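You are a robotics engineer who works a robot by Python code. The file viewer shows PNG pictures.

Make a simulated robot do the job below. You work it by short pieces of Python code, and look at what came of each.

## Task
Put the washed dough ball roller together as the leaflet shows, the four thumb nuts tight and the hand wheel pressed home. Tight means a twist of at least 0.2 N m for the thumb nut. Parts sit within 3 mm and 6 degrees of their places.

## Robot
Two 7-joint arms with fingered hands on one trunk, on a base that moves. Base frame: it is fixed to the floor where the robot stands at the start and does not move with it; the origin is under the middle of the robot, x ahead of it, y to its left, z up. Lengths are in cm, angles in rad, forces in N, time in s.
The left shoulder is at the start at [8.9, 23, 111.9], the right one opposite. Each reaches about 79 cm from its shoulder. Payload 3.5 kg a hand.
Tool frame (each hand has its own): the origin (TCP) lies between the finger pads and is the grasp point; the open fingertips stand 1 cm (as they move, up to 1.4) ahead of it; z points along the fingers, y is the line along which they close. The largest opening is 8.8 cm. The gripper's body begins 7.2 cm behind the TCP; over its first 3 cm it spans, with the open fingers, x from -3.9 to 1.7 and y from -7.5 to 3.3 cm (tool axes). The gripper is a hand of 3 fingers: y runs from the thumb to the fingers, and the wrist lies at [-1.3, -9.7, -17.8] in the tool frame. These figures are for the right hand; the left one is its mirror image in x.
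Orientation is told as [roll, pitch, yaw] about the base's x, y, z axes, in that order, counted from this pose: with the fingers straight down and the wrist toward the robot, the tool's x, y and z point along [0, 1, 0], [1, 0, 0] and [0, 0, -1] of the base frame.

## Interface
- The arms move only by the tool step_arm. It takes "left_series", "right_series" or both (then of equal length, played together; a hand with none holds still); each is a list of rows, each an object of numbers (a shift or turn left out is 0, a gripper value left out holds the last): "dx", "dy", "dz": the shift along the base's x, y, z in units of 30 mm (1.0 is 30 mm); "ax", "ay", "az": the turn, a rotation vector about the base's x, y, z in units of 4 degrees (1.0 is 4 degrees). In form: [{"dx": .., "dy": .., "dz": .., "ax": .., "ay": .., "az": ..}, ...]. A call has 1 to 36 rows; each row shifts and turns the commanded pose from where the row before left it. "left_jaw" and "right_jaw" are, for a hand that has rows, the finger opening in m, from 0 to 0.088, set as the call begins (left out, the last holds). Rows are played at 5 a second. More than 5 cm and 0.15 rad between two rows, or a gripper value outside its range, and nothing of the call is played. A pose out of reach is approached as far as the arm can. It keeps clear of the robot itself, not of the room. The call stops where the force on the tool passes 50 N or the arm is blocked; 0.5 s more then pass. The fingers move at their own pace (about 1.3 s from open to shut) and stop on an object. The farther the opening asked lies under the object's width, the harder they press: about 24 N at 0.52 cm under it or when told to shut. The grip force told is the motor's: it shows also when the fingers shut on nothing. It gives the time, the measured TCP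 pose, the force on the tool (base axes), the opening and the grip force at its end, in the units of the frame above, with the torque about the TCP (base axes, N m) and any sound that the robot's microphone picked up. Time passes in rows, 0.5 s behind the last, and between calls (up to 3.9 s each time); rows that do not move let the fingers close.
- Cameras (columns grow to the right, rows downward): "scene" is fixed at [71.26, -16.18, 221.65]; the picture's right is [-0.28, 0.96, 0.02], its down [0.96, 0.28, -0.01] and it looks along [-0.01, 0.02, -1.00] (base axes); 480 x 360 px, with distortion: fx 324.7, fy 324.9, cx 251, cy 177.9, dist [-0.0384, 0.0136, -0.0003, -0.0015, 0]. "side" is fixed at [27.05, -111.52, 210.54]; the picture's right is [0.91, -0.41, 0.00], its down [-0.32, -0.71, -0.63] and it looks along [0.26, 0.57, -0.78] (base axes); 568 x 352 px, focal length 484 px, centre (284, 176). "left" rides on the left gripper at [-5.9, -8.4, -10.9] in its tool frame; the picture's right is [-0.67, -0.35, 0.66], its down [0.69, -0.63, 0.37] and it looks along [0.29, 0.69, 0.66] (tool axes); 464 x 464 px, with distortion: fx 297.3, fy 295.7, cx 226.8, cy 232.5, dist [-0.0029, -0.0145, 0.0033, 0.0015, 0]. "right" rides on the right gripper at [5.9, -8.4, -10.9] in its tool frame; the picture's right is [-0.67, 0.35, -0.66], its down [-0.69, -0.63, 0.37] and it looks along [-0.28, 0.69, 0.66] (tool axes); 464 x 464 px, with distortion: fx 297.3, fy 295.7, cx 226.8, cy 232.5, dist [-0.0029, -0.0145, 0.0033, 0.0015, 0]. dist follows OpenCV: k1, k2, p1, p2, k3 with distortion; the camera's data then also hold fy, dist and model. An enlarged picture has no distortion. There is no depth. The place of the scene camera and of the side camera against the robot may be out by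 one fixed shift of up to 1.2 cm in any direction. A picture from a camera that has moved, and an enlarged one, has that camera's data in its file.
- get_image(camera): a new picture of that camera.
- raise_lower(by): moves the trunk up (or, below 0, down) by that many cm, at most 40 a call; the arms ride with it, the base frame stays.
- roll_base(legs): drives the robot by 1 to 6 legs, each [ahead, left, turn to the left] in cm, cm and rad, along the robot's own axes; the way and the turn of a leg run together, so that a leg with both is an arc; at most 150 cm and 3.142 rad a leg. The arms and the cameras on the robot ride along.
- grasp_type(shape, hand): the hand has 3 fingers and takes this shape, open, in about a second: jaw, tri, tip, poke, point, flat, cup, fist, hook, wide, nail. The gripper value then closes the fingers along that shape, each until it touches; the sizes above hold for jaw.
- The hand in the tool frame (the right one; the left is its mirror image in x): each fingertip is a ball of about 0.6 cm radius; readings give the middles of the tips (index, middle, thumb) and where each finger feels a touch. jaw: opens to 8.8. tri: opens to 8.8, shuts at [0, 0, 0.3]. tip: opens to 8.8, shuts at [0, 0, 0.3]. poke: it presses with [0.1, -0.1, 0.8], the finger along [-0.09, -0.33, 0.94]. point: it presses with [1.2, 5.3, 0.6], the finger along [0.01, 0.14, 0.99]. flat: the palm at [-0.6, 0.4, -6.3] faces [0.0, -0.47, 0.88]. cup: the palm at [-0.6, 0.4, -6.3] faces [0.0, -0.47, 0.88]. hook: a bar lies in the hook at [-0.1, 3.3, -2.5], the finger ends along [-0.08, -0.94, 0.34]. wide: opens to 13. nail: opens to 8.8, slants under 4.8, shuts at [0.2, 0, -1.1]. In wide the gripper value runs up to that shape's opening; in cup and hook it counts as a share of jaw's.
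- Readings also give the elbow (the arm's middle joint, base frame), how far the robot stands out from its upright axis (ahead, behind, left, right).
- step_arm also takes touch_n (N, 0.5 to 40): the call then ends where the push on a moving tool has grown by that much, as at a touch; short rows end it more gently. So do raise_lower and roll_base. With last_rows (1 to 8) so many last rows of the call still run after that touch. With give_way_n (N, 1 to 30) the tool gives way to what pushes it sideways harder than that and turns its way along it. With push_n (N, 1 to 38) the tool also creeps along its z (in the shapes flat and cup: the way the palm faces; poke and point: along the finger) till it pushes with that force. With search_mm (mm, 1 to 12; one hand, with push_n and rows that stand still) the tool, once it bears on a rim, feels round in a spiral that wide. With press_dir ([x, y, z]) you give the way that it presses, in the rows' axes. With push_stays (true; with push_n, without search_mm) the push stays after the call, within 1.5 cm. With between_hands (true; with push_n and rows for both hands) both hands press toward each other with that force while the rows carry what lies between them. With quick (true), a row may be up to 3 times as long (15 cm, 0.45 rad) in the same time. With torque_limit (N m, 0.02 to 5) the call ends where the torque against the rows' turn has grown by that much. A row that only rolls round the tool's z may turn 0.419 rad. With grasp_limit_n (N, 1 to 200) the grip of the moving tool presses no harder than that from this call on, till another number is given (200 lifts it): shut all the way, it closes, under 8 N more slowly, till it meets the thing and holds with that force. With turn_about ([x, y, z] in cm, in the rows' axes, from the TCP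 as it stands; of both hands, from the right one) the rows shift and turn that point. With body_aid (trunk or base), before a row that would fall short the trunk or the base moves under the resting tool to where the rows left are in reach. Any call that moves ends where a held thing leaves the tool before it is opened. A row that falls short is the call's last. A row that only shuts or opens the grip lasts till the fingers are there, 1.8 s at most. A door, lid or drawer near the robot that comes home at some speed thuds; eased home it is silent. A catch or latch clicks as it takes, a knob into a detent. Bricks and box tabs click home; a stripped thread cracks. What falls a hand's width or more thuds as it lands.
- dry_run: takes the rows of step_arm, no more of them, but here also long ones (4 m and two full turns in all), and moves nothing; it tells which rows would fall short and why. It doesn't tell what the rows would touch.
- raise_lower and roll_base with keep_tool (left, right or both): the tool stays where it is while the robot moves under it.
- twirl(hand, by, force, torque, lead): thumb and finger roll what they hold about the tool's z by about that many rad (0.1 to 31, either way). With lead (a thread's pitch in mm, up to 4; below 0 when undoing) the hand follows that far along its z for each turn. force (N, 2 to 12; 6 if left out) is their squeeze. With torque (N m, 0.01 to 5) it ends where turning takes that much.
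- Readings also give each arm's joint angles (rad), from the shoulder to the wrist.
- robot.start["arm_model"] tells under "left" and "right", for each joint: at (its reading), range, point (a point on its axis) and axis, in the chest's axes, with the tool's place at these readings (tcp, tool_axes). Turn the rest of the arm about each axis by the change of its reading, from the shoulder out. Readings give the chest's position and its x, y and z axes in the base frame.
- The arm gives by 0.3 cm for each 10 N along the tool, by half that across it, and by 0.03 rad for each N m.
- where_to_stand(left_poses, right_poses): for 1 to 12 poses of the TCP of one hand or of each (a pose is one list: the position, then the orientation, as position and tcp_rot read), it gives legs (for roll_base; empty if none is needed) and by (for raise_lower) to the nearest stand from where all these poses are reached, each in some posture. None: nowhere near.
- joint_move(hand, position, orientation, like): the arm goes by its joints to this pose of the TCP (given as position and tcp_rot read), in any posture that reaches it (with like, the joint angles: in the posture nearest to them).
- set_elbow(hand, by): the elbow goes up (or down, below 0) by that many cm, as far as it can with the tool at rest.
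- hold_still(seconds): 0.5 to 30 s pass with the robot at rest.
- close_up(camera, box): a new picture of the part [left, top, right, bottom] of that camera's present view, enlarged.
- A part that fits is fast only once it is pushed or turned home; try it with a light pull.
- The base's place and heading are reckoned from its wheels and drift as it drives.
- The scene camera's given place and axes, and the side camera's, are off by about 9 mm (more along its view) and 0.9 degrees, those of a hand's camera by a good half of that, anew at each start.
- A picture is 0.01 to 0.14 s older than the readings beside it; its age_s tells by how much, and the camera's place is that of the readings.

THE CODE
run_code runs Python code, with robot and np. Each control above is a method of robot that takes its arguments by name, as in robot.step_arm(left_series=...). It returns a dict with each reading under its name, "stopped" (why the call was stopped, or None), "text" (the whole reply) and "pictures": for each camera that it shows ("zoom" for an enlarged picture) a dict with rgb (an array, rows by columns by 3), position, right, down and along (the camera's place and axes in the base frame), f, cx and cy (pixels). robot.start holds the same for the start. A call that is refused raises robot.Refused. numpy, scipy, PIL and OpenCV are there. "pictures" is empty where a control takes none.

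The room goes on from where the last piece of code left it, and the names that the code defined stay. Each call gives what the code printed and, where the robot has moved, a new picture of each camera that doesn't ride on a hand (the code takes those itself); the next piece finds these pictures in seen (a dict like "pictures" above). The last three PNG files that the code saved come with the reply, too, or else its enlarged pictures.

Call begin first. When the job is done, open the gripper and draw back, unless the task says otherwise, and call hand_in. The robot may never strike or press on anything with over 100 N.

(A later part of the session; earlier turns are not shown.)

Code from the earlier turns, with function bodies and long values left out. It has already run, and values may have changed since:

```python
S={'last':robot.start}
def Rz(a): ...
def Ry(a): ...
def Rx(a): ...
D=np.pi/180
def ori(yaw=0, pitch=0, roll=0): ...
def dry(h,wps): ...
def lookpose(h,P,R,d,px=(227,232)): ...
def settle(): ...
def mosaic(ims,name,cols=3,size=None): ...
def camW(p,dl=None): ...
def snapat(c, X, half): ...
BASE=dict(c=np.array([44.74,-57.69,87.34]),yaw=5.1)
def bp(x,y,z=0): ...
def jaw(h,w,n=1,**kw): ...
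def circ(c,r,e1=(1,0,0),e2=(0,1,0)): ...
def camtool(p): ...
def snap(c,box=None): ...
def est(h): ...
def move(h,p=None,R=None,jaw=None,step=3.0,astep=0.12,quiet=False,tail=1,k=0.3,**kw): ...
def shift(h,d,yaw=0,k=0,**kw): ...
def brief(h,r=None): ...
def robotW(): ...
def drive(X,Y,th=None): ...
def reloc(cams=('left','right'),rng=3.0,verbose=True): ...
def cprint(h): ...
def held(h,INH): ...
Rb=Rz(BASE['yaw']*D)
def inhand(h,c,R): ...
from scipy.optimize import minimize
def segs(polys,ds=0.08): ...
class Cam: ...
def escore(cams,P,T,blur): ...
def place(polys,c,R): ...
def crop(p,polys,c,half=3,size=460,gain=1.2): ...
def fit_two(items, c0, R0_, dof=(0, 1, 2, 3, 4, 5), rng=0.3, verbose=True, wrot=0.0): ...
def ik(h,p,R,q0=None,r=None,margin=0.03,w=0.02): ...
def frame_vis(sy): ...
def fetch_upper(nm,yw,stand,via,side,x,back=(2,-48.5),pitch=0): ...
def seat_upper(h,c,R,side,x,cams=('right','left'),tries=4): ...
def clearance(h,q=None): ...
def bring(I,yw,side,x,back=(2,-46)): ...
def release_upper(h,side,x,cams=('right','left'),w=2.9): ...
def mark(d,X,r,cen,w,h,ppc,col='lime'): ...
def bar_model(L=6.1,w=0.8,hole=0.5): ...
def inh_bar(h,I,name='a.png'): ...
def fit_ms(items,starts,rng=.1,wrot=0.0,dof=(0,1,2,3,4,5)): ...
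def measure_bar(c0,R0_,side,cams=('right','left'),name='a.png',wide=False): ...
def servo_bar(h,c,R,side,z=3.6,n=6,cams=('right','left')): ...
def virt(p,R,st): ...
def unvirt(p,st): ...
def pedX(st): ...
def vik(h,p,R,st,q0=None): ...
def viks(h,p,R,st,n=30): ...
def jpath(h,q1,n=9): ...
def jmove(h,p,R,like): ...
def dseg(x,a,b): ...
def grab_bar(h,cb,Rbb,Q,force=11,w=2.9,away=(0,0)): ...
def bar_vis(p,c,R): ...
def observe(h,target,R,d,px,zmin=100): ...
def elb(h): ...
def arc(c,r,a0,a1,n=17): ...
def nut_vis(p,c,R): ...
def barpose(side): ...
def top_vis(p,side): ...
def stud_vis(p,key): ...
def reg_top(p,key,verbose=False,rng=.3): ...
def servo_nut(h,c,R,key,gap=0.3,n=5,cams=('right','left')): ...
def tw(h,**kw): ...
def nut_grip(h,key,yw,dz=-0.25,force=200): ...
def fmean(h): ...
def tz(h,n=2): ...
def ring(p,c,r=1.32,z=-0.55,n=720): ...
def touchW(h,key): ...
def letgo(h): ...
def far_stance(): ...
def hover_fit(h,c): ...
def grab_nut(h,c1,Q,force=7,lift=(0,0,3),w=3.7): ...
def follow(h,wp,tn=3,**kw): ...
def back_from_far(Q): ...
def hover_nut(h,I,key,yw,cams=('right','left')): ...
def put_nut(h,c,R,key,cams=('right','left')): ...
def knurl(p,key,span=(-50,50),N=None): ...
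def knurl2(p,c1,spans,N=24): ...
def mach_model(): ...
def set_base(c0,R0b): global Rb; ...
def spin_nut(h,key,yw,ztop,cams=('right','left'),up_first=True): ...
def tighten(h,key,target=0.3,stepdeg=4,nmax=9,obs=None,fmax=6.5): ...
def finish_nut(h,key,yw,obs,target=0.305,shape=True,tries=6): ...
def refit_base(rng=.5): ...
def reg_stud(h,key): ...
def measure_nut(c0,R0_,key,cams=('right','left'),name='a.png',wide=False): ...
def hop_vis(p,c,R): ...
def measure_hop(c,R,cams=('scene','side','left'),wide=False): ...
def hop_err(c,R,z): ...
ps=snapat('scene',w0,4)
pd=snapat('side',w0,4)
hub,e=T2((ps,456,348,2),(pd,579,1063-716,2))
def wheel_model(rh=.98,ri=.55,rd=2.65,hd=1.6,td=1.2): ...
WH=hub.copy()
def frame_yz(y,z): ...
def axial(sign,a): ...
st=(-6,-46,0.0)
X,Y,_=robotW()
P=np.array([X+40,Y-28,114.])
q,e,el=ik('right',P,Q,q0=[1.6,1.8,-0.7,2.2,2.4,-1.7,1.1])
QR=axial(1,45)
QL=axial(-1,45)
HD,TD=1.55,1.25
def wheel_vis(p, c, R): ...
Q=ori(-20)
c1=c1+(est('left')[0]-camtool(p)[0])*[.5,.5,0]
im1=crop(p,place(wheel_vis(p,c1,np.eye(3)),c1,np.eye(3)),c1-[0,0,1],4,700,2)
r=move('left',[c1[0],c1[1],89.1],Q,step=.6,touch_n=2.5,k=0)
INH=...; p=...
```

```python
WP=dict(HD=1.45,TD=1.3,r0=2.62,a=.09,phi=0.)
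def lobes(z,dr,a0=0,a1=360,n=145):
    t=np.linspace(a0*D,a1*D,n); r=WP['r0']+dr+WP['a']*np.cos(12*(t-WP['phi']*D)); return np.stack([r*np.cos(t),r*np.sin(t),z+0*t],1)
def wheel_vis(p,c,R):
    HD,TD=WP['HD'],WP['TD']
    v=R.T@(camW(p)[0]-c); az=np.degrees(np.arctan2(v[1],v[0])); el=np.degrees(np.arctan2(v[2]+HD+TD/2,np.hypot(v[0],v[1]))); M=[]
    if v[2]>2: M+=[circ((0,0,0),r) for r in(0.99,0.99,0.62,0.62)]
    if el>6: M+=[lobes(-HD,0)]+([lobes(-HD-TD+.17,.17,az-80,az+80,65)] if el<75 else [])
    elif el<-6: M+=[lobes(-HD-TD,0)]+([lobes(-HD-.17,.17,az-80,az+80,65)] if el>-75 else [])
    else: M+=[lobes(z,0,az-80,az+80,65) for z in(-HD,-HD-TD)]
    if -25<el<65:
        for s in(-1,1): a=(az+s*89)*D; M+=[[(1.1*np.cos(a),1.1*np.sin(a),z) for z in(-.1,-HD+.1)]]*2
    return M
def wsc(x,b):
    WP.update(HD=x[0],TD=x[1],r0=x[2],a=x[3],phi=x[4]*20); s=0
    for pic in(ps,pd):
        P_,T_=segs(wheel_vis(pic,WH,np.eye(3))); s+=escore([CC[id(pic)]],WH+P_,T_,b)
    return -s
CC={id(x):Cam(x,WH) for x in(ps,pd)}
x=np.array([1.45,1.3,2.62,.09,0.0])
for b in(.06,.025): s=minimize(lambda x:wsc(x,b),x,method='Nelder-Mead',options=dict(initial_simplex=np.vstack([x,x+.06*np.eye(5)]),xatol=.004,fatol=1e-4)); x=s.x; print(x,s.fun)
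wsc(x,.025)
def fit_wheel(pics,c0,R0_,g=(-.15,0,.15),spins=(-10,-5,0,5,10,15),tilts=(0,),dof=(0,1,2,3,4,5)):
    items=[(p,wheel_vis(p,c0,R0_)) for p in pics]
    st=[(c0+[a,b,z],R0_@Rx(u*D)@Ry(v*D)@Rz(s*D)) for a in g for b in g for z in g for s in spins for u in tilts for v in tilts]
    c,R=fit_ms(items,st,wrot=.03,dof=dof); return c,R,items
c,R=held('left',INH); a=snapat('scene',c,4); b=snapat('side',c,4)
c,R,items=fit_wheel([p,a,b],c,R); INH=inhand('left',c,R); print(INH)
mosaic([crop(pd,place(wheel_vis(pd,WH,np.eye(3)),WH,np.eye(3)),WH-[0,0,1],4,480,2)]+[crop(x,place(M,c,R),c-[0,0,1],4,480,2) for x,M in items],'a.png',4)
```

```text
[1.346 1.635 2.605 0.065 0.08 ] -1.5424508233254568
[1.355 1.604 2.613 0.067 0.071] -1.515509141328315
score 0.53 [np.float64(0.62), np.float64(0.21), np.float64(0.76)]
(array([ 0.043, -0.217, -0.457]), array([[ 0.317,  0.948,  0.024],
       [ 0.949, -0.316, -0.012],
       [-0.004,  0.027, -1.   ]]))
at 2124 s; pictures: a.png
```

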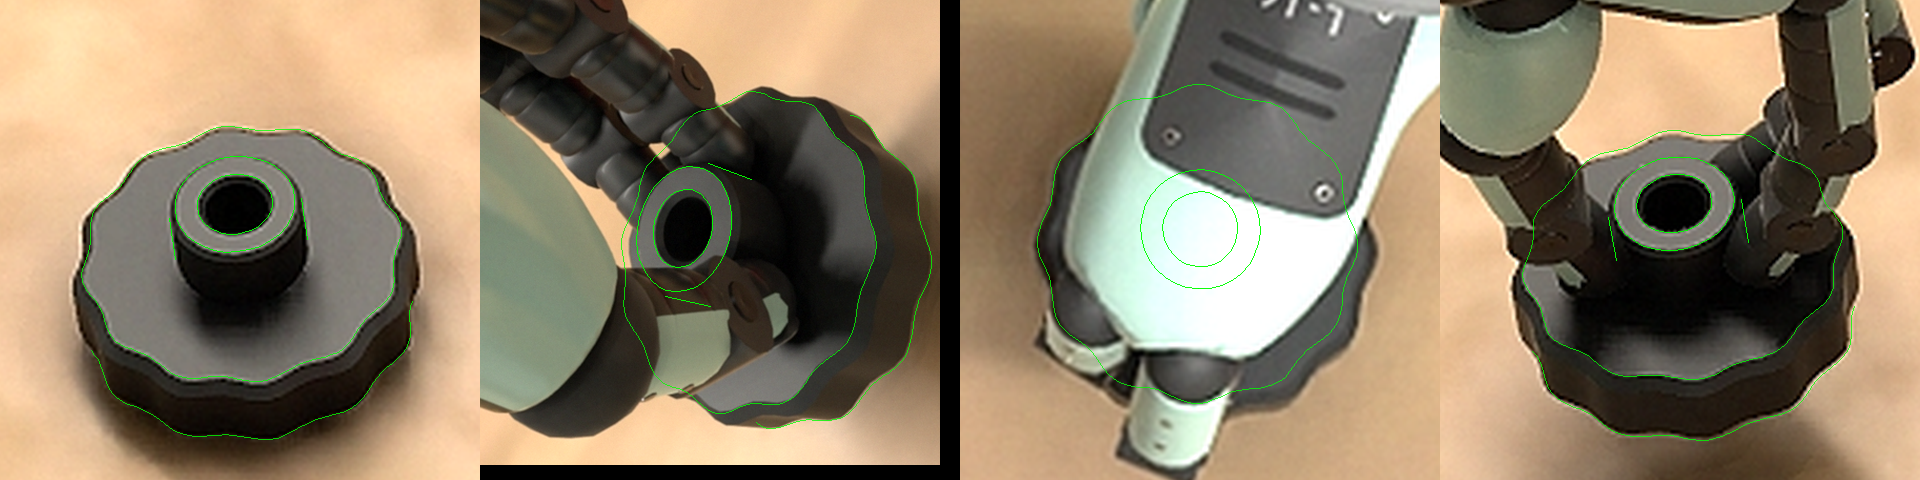

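```python
WP['TD']=1.52
follow('left',[(WH+[0,0,16],ori(-20)),([43,-38,109],frame_yz([.85,-.25,-.45],[0,-.7,-.7])),([43,-40,111],QL)],tn=8); cprint('left')
follow('right',[([42,-70,113],frame_yz([.85,.25,-.45],[0,.7,-.7])),([43,-62,112],QR),([43,-52,111],QR)],tn=8,jaw=7.6); cprint('right')
print(S['last']['left_joint angles'],S['last']['right_joint angles'])
c,R=held('left',INH); pics=[snapat(h,c,4.5) for h in('left','right','scene','side')]
c,R,items=fit_wheel(pics,c,R,spins=(-3,0,3),tilts=(-4,0,4)); INH=inhand('left',c,R); print(INH, c, R[:,2])
mosaic([crop(x,place(M,c,R),c-R[:,2]*1.5,4.5,480,1.8) for x,M in items],'a.png',4)
```

```text
left p [ 41.31 -36.01 104.75] rpy [  0.1  -0.2 -19.9] F [1.4 0.1 0.5] T [ 0.03 -0.02 -0.01] w 1.31 g 13.2 elb [ 23.  -5. 125.] | stop: None stops so far: 1
left p [ 43.11 -38.08 108.81] rpy [-44.3   6.6   6.6] F [ 0.2 -0.3  0.1] T [ 0.02 -0.03  0.  ] w 1.3 g 12.3 elb [ 20.   0. 122.] | stop: None stops so far: 1
left p [ 42.97 -39.96 110.99] rpy [-89.9  44.7   0.4] F [-0.3  0.6  0. ] T [-0.02 -0.01  0.  ] w 1.26 g 13.1 elb [ 19.   2. 119.] | stop: None stops so far: 1
left touch [[-0.46, 0.58, 0.24], [0.61, 0.83, 0.35], [0.1, -1.27, 0.14]] tips [[-0.66, 0.84, 0.31], [0.7, 0.95, 0.36], [0.18, -1.73, 0.22]]
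right p [ 42.03 -70.18 112.77] rpy [44.5  6.6 -6.9] F [-0.1 -0.2 -0.3] T [ 0.02 -0.01  0.01] w 7.68 g 0.1 elb [  8. -98. 120.] | stop: None stops so far: 1
right p [ 42.93 -62.08 112.05] rpy [89.8 44.8 -0.3] F [-0.4 -0.2  0.2] T [ 0.01  0.02 -0.02] w 7.68 g 0.1 elb [ 12. -98. 117.] | stop: None stops so far: 1
right p [ 43.12 -51.93 110.86] rpy [89.9 44.8 -0.1] F [-0.3 -0.3 -0.3] T [-0.02 -0.01 -0.03] w 7.68 g 0.0 elb [ 20. -94. 119.] | stop: None stops so far: 1
right touch None tips [[0.75, 4.46, 0.26], [-0.69, 4.49, 0.29], [0.01, -4.49, 0.27]]
[1.773, 1.475, -1.382, 2.18, 1.916, -0.389, 2.346] [1.723, 1.454, -1.314, 2.178, 1.857, -0.424, 2.419]
score 0.47 [np.float64(0.4), np.float64(0.32), np.float64(0.59), np.float64(0.56)]
(array([ 0.14 , -0.158, -0.515]), array([[ 0.272,  0.962,  0.009],
       [ 0.962, -0.272,  0.018],
       [ 0.02 ,  0.003, -1.   ]])) [ 42.78  -39.472 111.01 ] [ 0.005  1.    -0.019]
at 2143 s; pictures: scene, side, a.png
```

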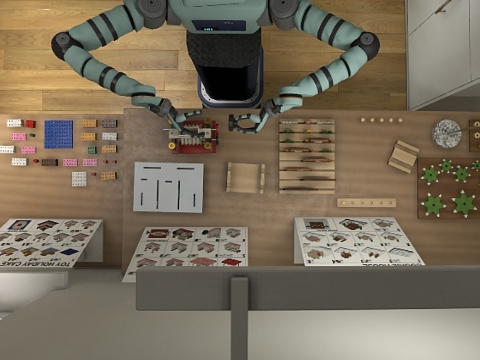

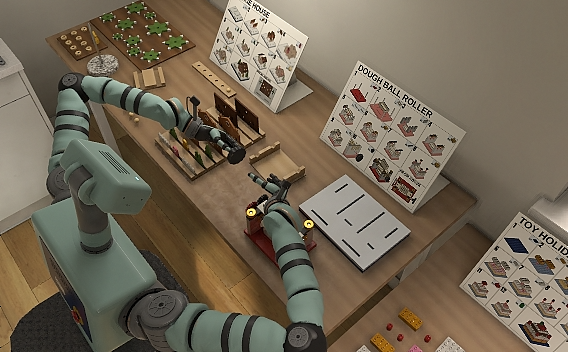

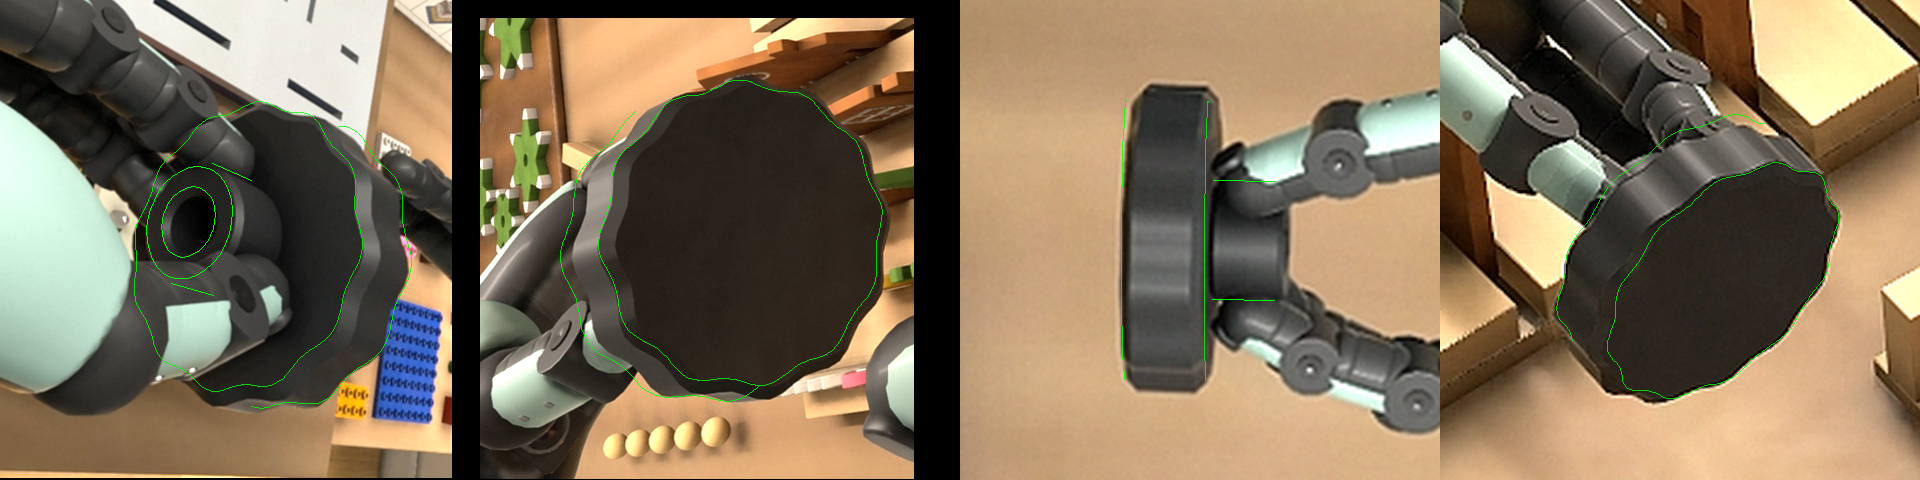

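```python
ax=R[:,2]; PT_=c-ax*2.5
r=move('right',PT_-ax*2.2,QR,step=1,touch_n=3); settle(); cprint('right')
pr=snapat('right',c-ax*2,6); ps2=snapat('scene',c-ax*3,7); pd2=snapat('side',c-ax*3,7)
c2,R2,items=fit_wheel([pr],c,R,g=(-.3,-.15,0,.15,.3),spins=(-3,0,3),dof=(0,2,5)); P,Q=camtool(pr); print('seen by right cam, in tool',Q.T@(c2-ax*2.12-P),'by fixed',est('right')[1].T@(c-ax*2.12-est('right')[0]))
tips=[circ(est('right')[0]+est('right')[1]@np.array(t),.6) for t in S['last']['right_fingertips']]
mosaic([crop(pr,place(items[0][1],c2,R2),c-ax*2.5,6,640,1.6),crop(ps2,place(wheel_vis(ps2,c,R),c,R)+tips,c-ax*2.5,6,640,1.6),crop(pd2,place(wheel_vis(pd2,c,R),c,R)+tips,c-ax*2.5,6,640,1.6)],'a.png')
```

```text
right p [ 42.74 -44.28 111.23] rpy [89.8 45.4 -0.3] F [-0.6 -0.  -0.1] T [-0.03  0.01  0.01] w 7.68 g 0.0 elb [ 25. -89. 119.] | stop: None stops so far: 1
right touch None tips [[0.75, 4.46, 0.26], [-0.69, 4.49, 0.29], [0.01, -4.49, 0.27]]
score 0.45 [np.float64(0.45)]
seen by right cam, in tool [-0.215  0.372  2.994] by fixed [-0.048  0.073  2.612]
at 2147 s; pictures: scene, side, a.png
```

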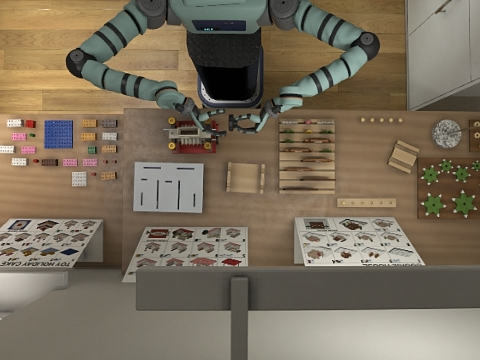

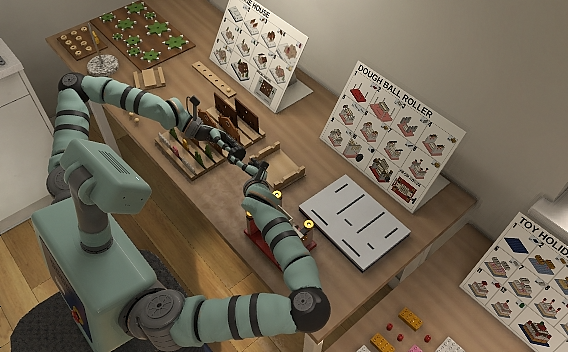

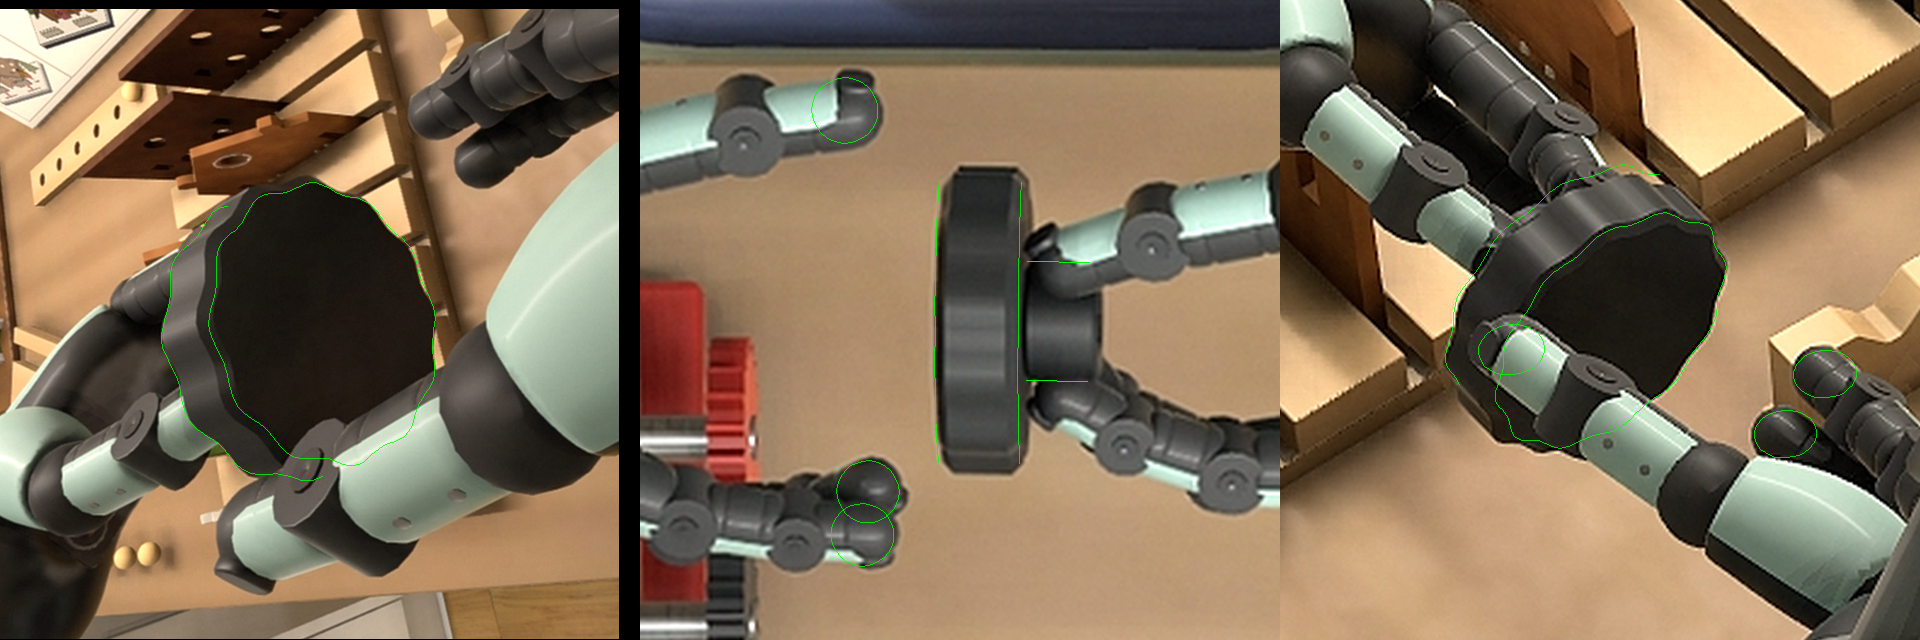

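```python
r=shift('right',QR@np.array([-0.05,0.08,2.2]),step=.5,touch_n=2.5); settle(); cprint('right')
if not r['stopped']:
    jaw('right',6.2,n=2); jaw('right',0,n=3,grasp_limit_n=10); settle(); cprint('right'); cprint('left'); brief('right'); brief('left')
ps2=snapat('scene',c-ax*2,5); pd2=snapat('side',c-ax*2,5); pl=snapat('left',c-ax*2,5)
mosaic([crop(x,[],c-ax*2,5,640,1.7) for x in(ps2,pd2,pl)],'a.png')
```

```text
right p [ 42.59 -42.03 111.12] rpy [89.8 45.4 -0.3] F [ 0.4 -0.   0. ] T [-0.02  0.03 -0.01] w 7.68 g 0.1 elb [ 28. -87. 112.] | stop: None stops so far: 1
right touch None tips [[0.75, 4.46, 0.26], [-0.69, 4.49, 0.29], [0.01, -4.49, 0.27]]
right touch [[0.75, 2.8, 0.3], [-0.72, 2.85, 0.3], [0.04, -2.75, 0.2]] tips [[0.75, 3.2, 0.31], [-0.72, 3.2, 0.31], [-0.02, -3.08, 0.24]]
left touch [[-0.57, 0.51, 0.39], [0.57, 0.67, 0.33], [-0.01, -1.26, 0.18]] tips [[-0.77, 0.77, 0.31], [0.71, 0.99, 0.28], [-0.02, -1.77, 0.13]]
right p [ 42.63 -42.04 111.08] rpy [89.8 45.4 -0.3] F [-0.3 -0.   0.4] T [ 0.04 -0.   -0.02] w 4.95 g 9.4 elb [ 28. -87. 112.] | stop: None stops so far: 1
left p [ 43.08 -39.87 111.07] rpy [-90.   44.7   0.4] F [-0.1  0.1 -0.6] T [-0.02  0.05  0.01] w 1.27 g 12.8 elb [ 18.   2. 119.] | stop: None stops so far: 1
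at 2153 s; pictures: scene, side, a.png
```

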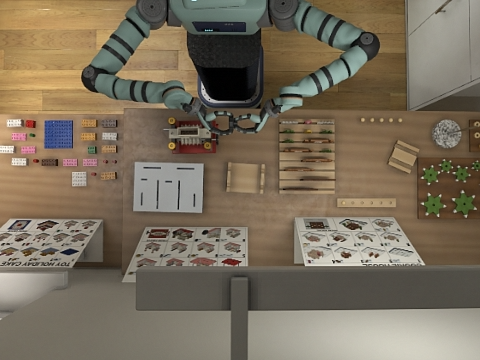

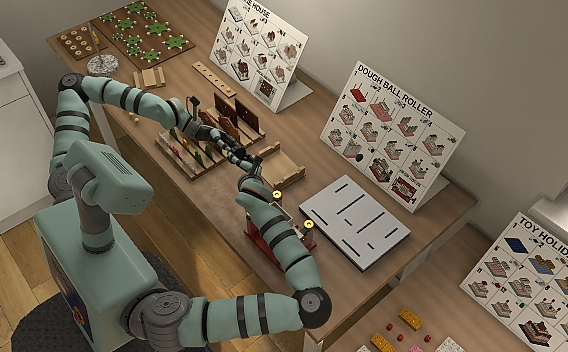

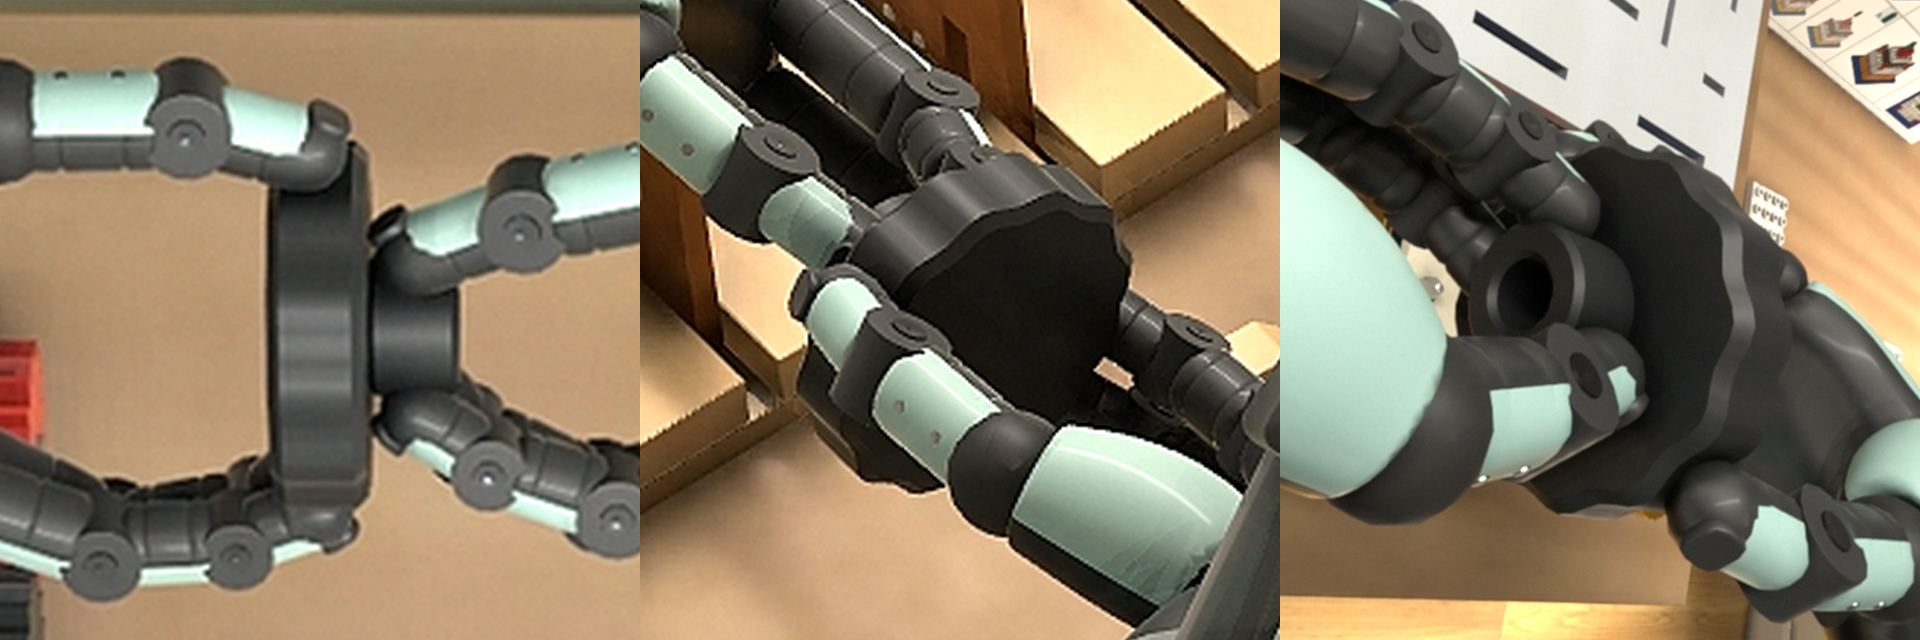

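```python
jaw('right',0,n=3,grasp_limit_n=14); settle(); cprint('right'); brief('right')
IR=inhand('right',c,R)
jaw('left',3.0,n=3); settle(); cprint('left'); cprint('right')
shift('left',[0,3,0],step=.7,quiet=True); shift('left',[0,5,1],step=1.5); settle(); cprint('right'); brief('right')
c,R=held('right',IR); pics=[snapat(h,c,4.5) for h in('left','right','scene','side')]
c,R,items=fit_wheel(pics,c,R,spins=(-3,0,3),tilts=(-4,0,4)); IR=inhand('right',c,R); print(IR, c, R[:,2])
mosaic([crop(x,place(M,c,R),c-R[:,2]*1.5,4.5,480,1.8) for x,M in items],'a.png',4)
```

```text
right touch [[0.78, 2.75, 0.22], [-0.75, 2.8, 0.33], [-0.02, -2.75, 0.18]] tips [[0.8, 3.12, 0.32], [-0.71, 3.04, 0.3], [-0.02, -3.08, 0.24]]
right p [ 42.63 -42.04 111.08] rpy [89.8 45.4 -0.3] F [ 0.3 -0.3 -0.2] T [-0.01 -0.03  0.02] w 4.81 g 14.2 elb [ 28. -87. 112.] | stop: None stops so far: 1
left touch None tips [[-0.76, 2.12, 0.3], [0.75, 2.09, 0.31], [-0.01, -2.36, 0.2]]
right touch [[0.65, 2.81, 0.33], [-0.7, 2.67, 0.32], [0.03, -2.7, 0.23]] tips [[0.8, 3.12, 0.32], [-0.71, 3.04, 0.3], [-0.02, -3.08, 0.24]]
left p [ 43.02 -32.08 112.06] rpy [-90.   44.7   0.3] F [0.1 0.6 0.9] T [ 0.02  0.03 -0.01] w 3.07 g 0.0 elb [ 13.   5. 118.] | stop: None stops so far: 1
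right touch [[0.62, 2.78, 0.31], [-0.69, 2.76, 0.37], [0.24, -2.7, 0.36]] tips [[0.72, 3.06, 0.28], [-0.75, 3.17, 0.28], [0.1, -3.1, 0.31]]
right p [ 42.72 -41.98 111.11] rpy [89.8 45.4 -0.3] F [-0.2 -0.2 -0.3] T [ 0.01 -0.01 -0.01] w 4.85 g 14.0 elb [ 28. -87. 112.] | stop: None stops so far: 1
score 0.52 [np.float64(0.47), np.float64(0.29), np.float64(0.75), np.float64(0.56)]
(array([-0.015, -0.004,  2.652]), array([[-0.316, -0.948, -0.02 ],
       [ 0.949, -0.316, -0.004],
       [-0.003, -0.021,  1.   ]])) [ 42.76  -39.352 111.035] [-0.017  1.    -0.012]
at 2160 s; pictures: scene, side, a.png
```

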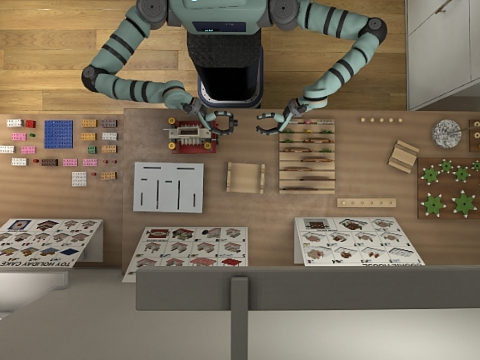

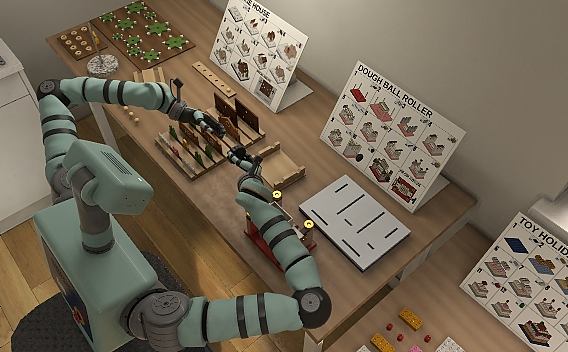

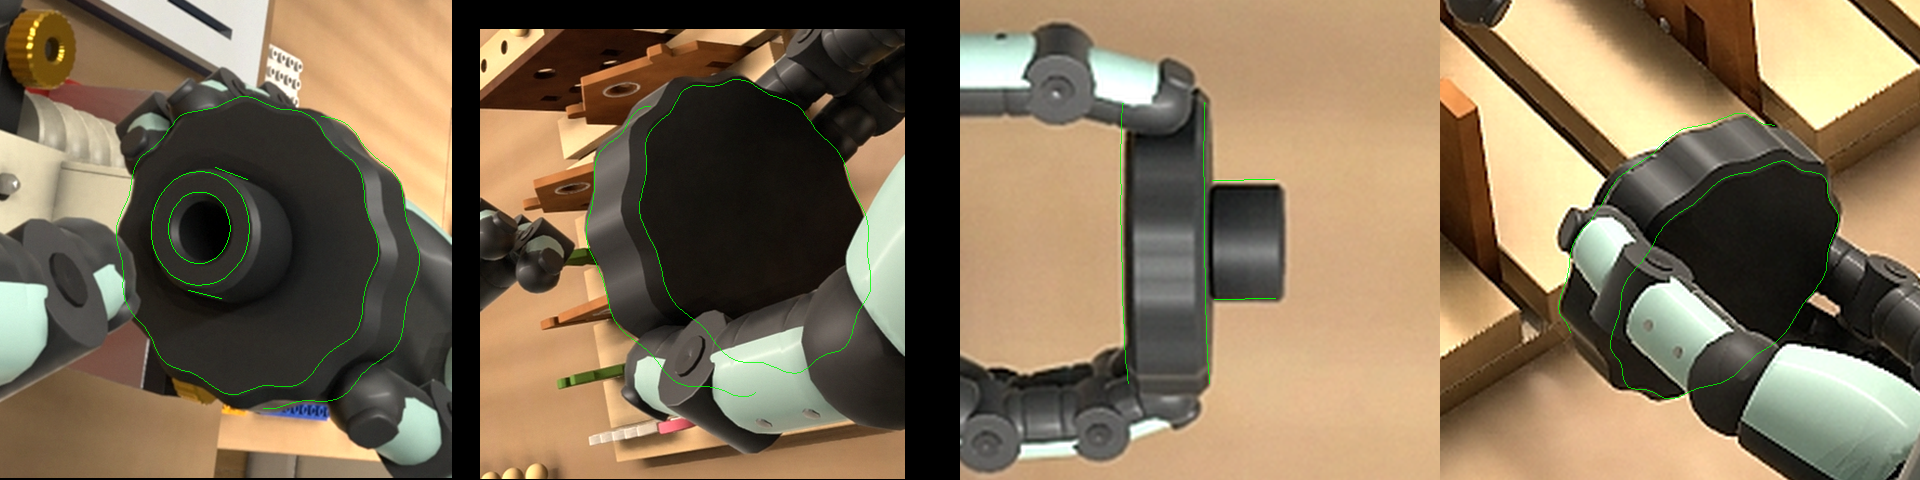

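```python
refit_base()
def shaft_vis(p,E):
    v=Rb.T@(camW(p)[0]-E); az=np.arctan2(v[2],v[0]); M=[]
    for s in(-1,1):
        a=az+s*np.pi/2; M.append([Rb@np.array([.5*np.cos(a),y,.5*np.sin(a)]) for y in(.15,2.2)])
    if v[1]<0: M+=[circ((0,0,0),.38,Rb[:,0],Rb[:,2])]*2
    else: M+=[[Rb@np.array([.38*np.cos(az+t),0,.38*np.sin(az+t)]) for t in np.linspace(-1.4,1.4,9)]]*3
    return M
E0=bp(-2.05,-11.05,6); a=snapat('scene',E0,3); b=snapat('side',E0,3)
SE,_=fit_two([(x,shaft_vis(x,E0)) for x in(a,b)],E0,np.eye(3),dof=(0,1,2),rng=.2); print('shaft end in base',Rb.T@(SE-BASE['c']))
ims=[crop(x,place(shaft_vis(x,SE),SE,np.eye(3)),SE,2,480,1.5) for x in(a,b)]; mosaic(ims,'b.png')
QF=Rb@axial(1,45); ey=Rb[:,1]
wp=[([42.5,-62,111],QR),([42.3,-77,110],QF),(SE-ey*7+[0,0,5],QF),(SE-ey*(2.65+2),QF)]
t=dry('right',wp+[(SE-ey*0.5,QF)]); print(t)
Ql=ori(-10,-10); q=lookpose('left',SE,Ql,33,(330,190)); print(q,dry('left',[([38,-38,114],ori(-10,0,-40)),([32,-50,113],Ql),(q,Ql)]))
```

```text
efit [ 44.23 -57.95  87.31] yaw 0.9 shift [-0.    0.01  0.  ] rot [0.  0.  0.1] score 0.42
fit shift [ 0.19 -0.06 -0.4 ] rot [0. 0. 0.] score 0.35
shaft end in base [ -1.86  -11.11    5.599]
every row is in reach
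right fingertips at the last pose, as now bent (base frame): [[62.2, -56.4, 91.2], [61.1, -56.7, 90.1], [57.5, -57.7, 95.1]]
[ 29.47  -59.337 105.459] left hand would fall short: row 5, 6 (row 5: the arm would meet the other arm; short by 1.6 cm and 0.0 rad; another posture of the arm reaches the last pose; with body_aid the robot looks for a place from which the rows are in reach)
left fingertips at the last pose, as now bent (base frame): [[46.5, -51.3, 105.4], [46.4, -49.7, 105.4], [42.2, -50.8, 104.8]]
at 2160 s; pictures: scene, side, b.png
```

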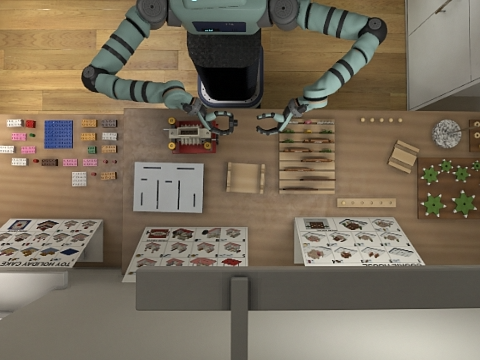

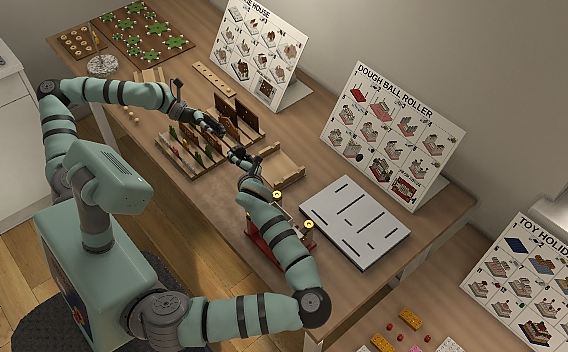

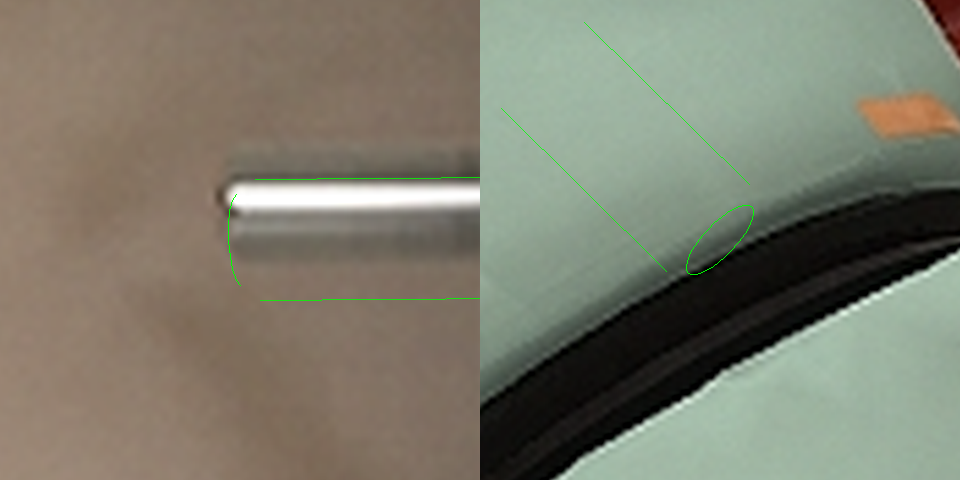

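```python
SE=bp(-2.05,-11.05,6.0)
wp=[([42.5,-62,111],QR),([42.3,-77,110],QF),(SE-ey*7+[0,0,5],QF),(SE-ey*(2.65+2),QF)]
ok=follow('right',wp,tn=5); cprint('right'); print(S['last']['right_joint angles'])
q=lookpose('left',SE,Ql,33,(330,190)); wl=[([38,-38,114],ori(-10,0,-40)),([31,-50,112],Ql),(q,Ql)]; t=dry('left',wl); print(t)
if ok and 'every row' in t:
    jaw('left',1.2); follow('left',wl,tn=5)
    c,R=held('right',IR); pics=[snapat(h,(c+SE)/2,5.5) for h in('left','right','scene','side')]
    mosaic([crop(x,place(wheel_vis(x,c,R),c,R)+place(shaft_vis(x,SE),SE,np.eye(3)),(c+SE)/2,5,700,1.6) for x in pics],'a.png',2)
```

```text
right p [ 42.33 -62.15 111.04] rpy [89.8 45.  -0.3] F [ 0.2  0.8 -0.2] T [0.04 0.01 0.02] w 4.81 g 13.9 elb [ 12. -98. 115.] | stop: None stops so far: 1
right p [ 42.35 -76.97 110.17] rpy [89.9 45.1  0.7] F [ 0.6 -1.   0.6] T [ 0.01 -0.01  0.03] w 4.79 g 13.8 elb [   7. -100.  111.] | stop: None stops so far: 1
right p [ 42.32 -76.01  98.27] rpy [90.  45.1  0.7] F [ 0.1  0.2 -1. ] T [-0.03  0.01  0.05] w 4.79 g 14.3 elb [  7. -99. 100.] | stop: None stops so far: 1
right p [ 42.56 -73.63  93.23] rpy [89.9 45.1  0.7] F [0.2 0.4 0.2] T [-0.02  0.01  0.  ] w 4.79 g 13.8 elb [  7. -98.  97.] | stop: None stops so far: 1
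right touch [[0.56, 2.75, 0.34], [-0.7, 2.79, 0.29], [0.01, -2.7, 0.23]] tips [[0.72, 3.06, 0.28], [-0.66, 3.11, 0.33], [-0.1, -3.11, 0.3]]
[0.241, 1.166, 0.01, 1.827, 2.384, -1.121, 1.515]
every row is in reach
left fingertips at the last pose, as now bent (base frame): [[46.3, -51.1, 105.9], [46.1, -49.5, 105.9], [42.0, -50.7, 105.2]]
left p [ 38.08 -37.95 113.96] rpy [-39.6  -0.3  -9.7] F [ 0.4 -0.2  0.4] T [-0.    0.02  0.  ] w 1.24 g 0.0 elb [ 18.   1. 122.] | stop: None stops so far: 1
left p [ 31.16 -50.02 112.04] rpy [  0.1  -9.9 -10.3] F [ 0.3 -0.6  0.2] T [0.01 0.01 0.01] w 1.24 g 0.0 elb [ 23. -19. 134.] | stop: None stops so far: 1
left p [ 29.2  -59.24 105.97] rpy [  0.   -9.8 -10.3] F [ 0.4  0.8 -0.4] T [ 0.01 -0.    0.02] w 1.24 g 0.1 elb [ 24. -30. 133.] | stop: None stops so far: 1
at 2196 s; pictures: scene, side, a.png
```

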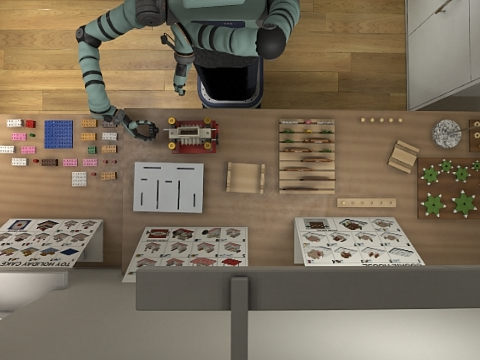

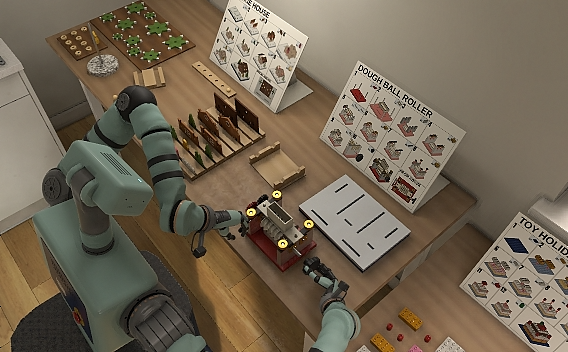

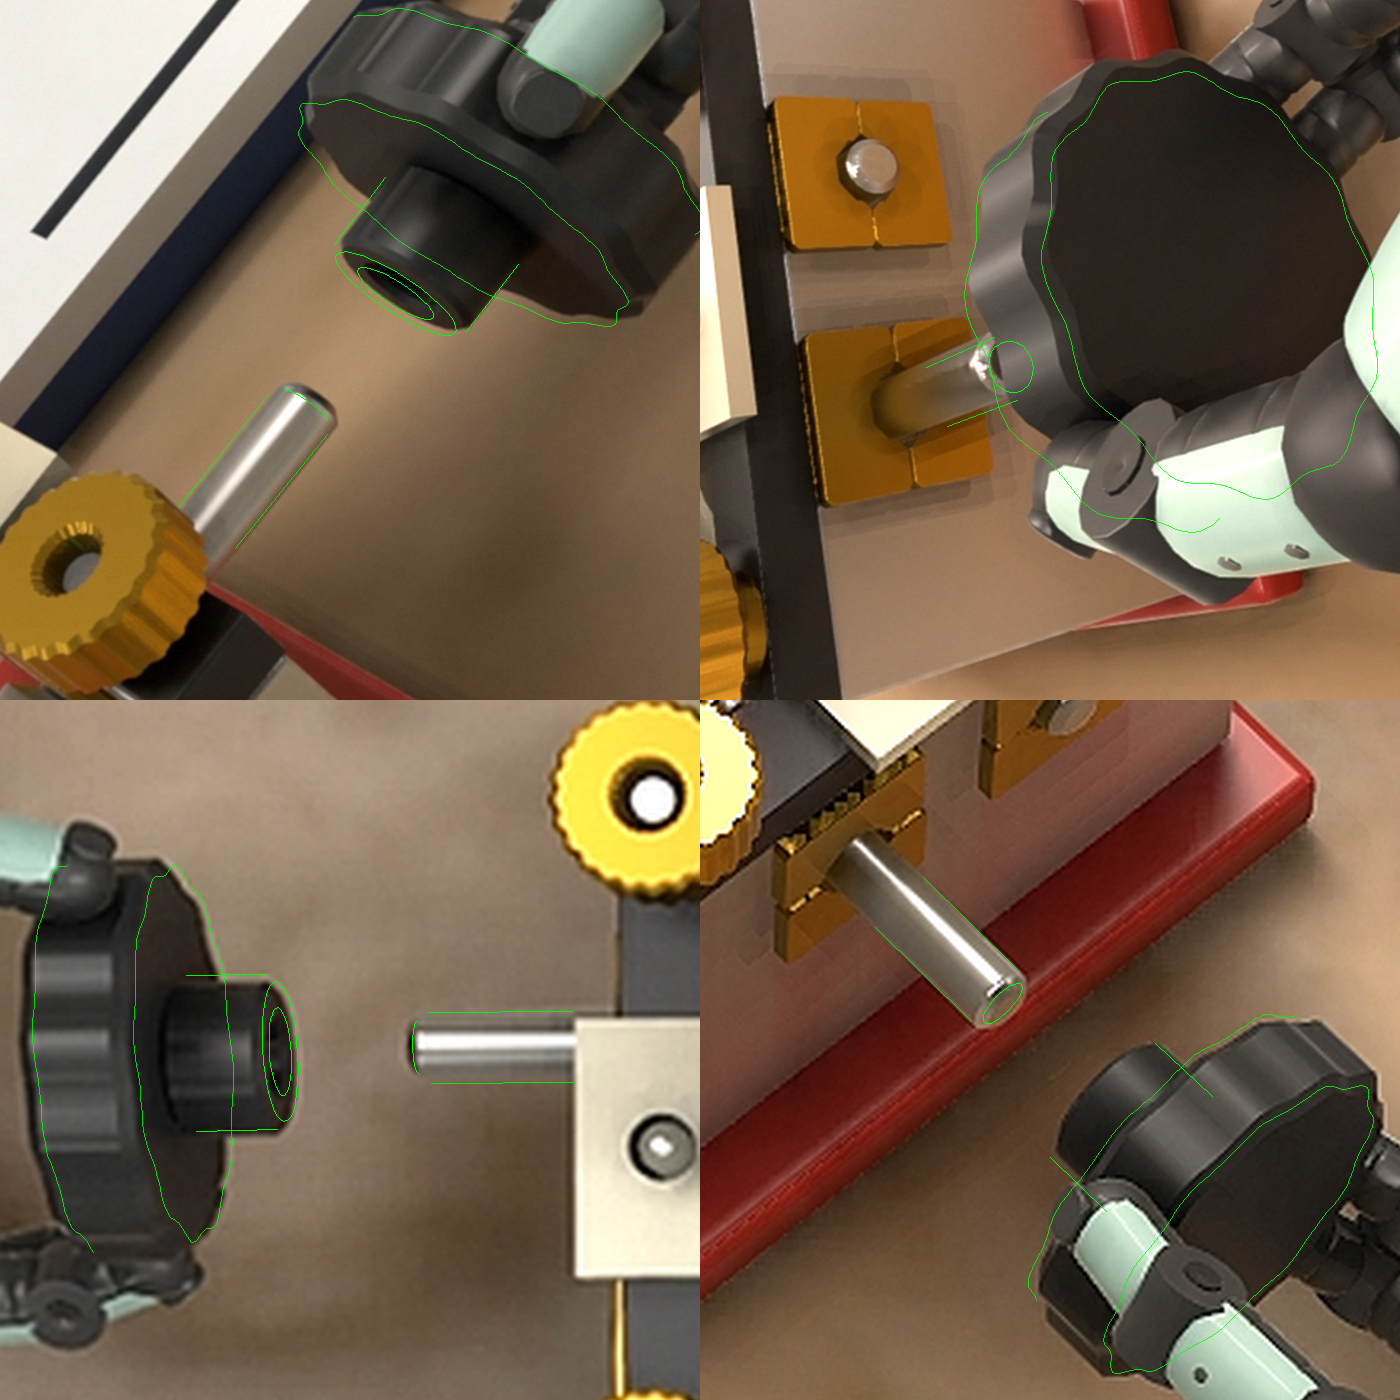

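```python
import inspect
brief('right'); brief('left')
print(SE, ey, IR)
```

```text
right p [ 42.57 -73.66  93.25] rpy [90.  45.1  0.7] F [0.1 0.1 0. ] T [ 0.01 -0.    0.  ] w 4.7 g 14.0 elb [  7. -98.  97.] | stop: None stops so far: 1
left p [ 29.21 -59.27 105.92] rpy [  0.   -9.8 -10.3] F [-0.1 -0.  -0.1] T [0.   0.01 0.03] w 1.24 g 0.0 elb [ 24. -30. 133.] | stop: None stops so far: 1
[ 42.35  -69.034  93.31 ] [-0.016  1.     0.   ] (array([-0.015, -0.004,  2.652]), array([[-0.316, -0.948, -0.02 ],
       [ 0.949, -0.316, -0.004],
       [-0.003, -0.021,  1.   ]]))
at 2196 s; pictures: none, as the robot has not moved
```

```python
def lookw(half=4,cams=('left','right','scene','side'),name='w.png',fit=True):
    c0,R0_=held('right',IR)
    mid=(c0+SE)/2
    pics=[]
    for cam in cams:
        snap(cam)
        pics.append(snapat(cam,mid,half+1))
    if fit:
        c,R,items=fit_wheel(pics,c0,R0_,g=(-.15,0,.15),spins=(-3,0,3),tilts=(0,))
    else: c,R=c0,R0_
    ims=[crop(p,place(wheel_vis(p,c,R),c,R)+place(shaft_vis(p,SE),SE,np.eye(3)),mid,half,size=640) for p in pics]
    mosaic(ims,name,cols=2)
    print('held',np.round(Rb.T@(c0-SE),2),'fit',np.round(Rb.T@(c-SE),2),'axis',np.round(Rb.T@R[:,2],3))
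    return c,R,pics
c,R,pics=lookw()
```

```text
score 0.44 [np.float64(0.5), np.float64(0.21), np.float64(0.54), np.float64(0.49)]
held [ 0.03 -1.98 -0.03] fit [ 0.08 -2.11 -0.09] axis [-0.024  1.    -0.008]
at 2196 s; pictures: w.png
```

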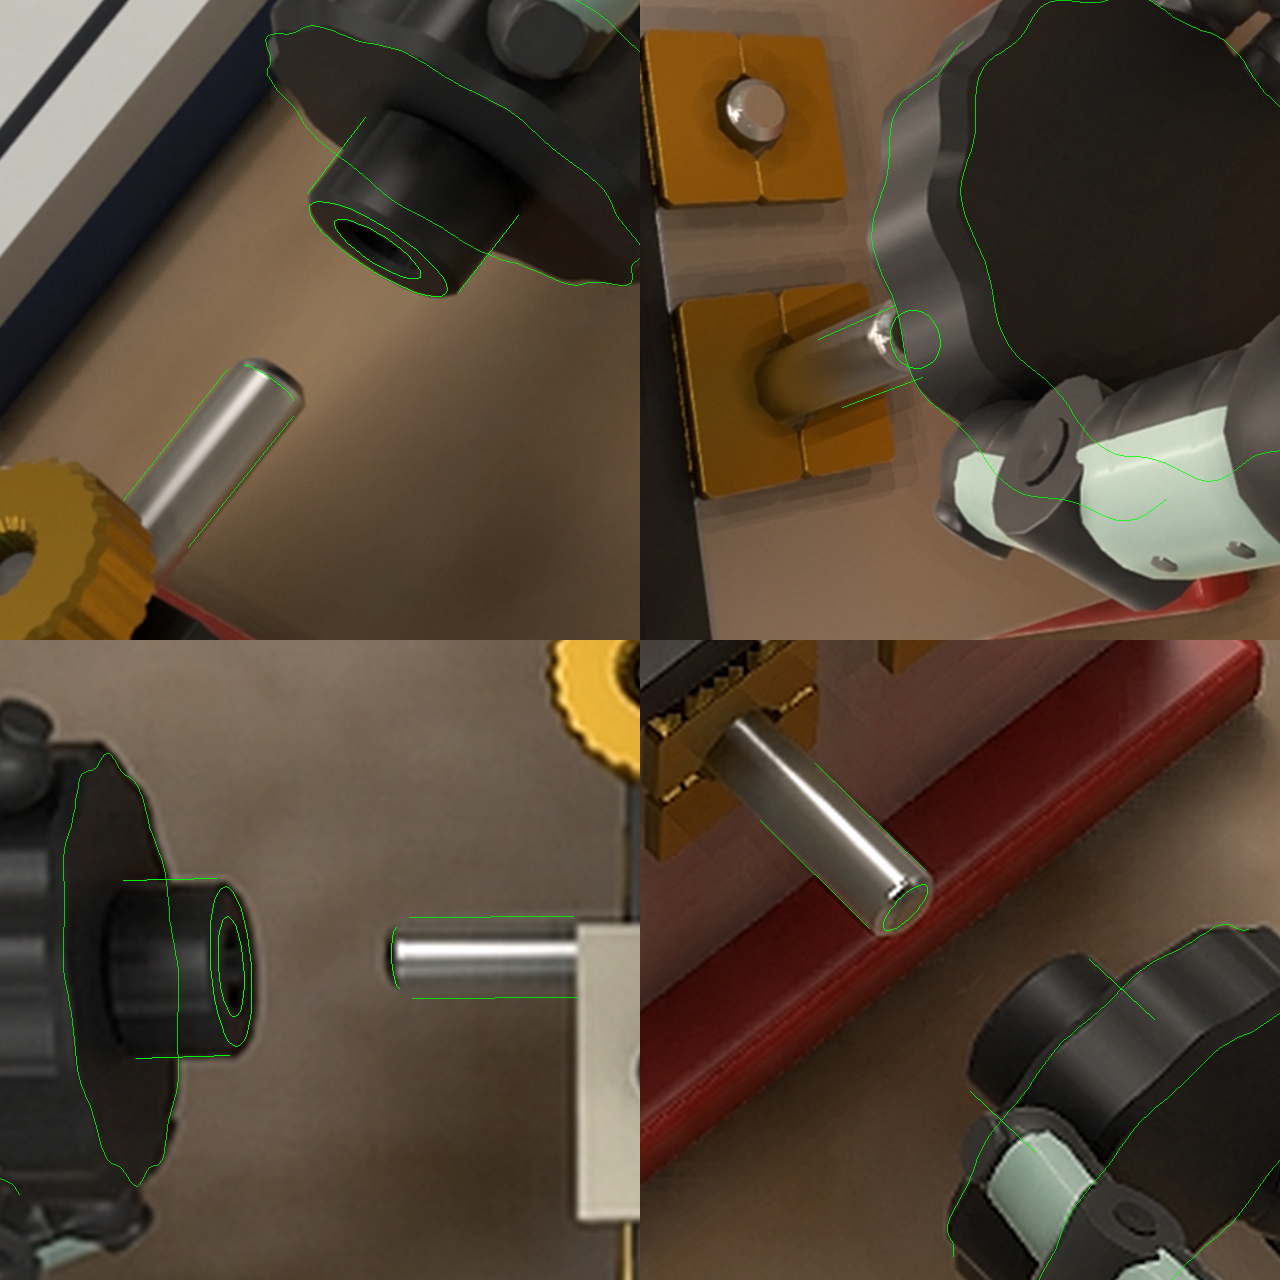

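```python
P,Q=est('right')
Q2=Rz(-1.0*D)@Q
c0,_=held('right',IR)
tgt=c0+1.55*ey+Rb@np.array([-0.09,0,0.06])
move('right',tgt-Q2@IR[0],Q2,step=0.6,touch_n=4)
settle()
c,R,pics=lookw(half=3)
```

```text
right p [ 42.23 -72.17  93.23] rpy [90.1 45.   0.3] F [-0.4  0.2 -0.2] T [-0.01  0.   -0.04] w 4.7 g 14.3 elb [  7. -98.  97.] | stop: None stops so far: 1
score 0.47 [np.float64(0.49), np.float64(0.37), np.float64(0.58), np.float64(0.44)]
held [-0.08 -0.45 -0.01] fit [-0.14 -0.56 -0.09] axis [-0.021  1.    -0.013]
at 2197 s; pictures: scene, side, w.png
```

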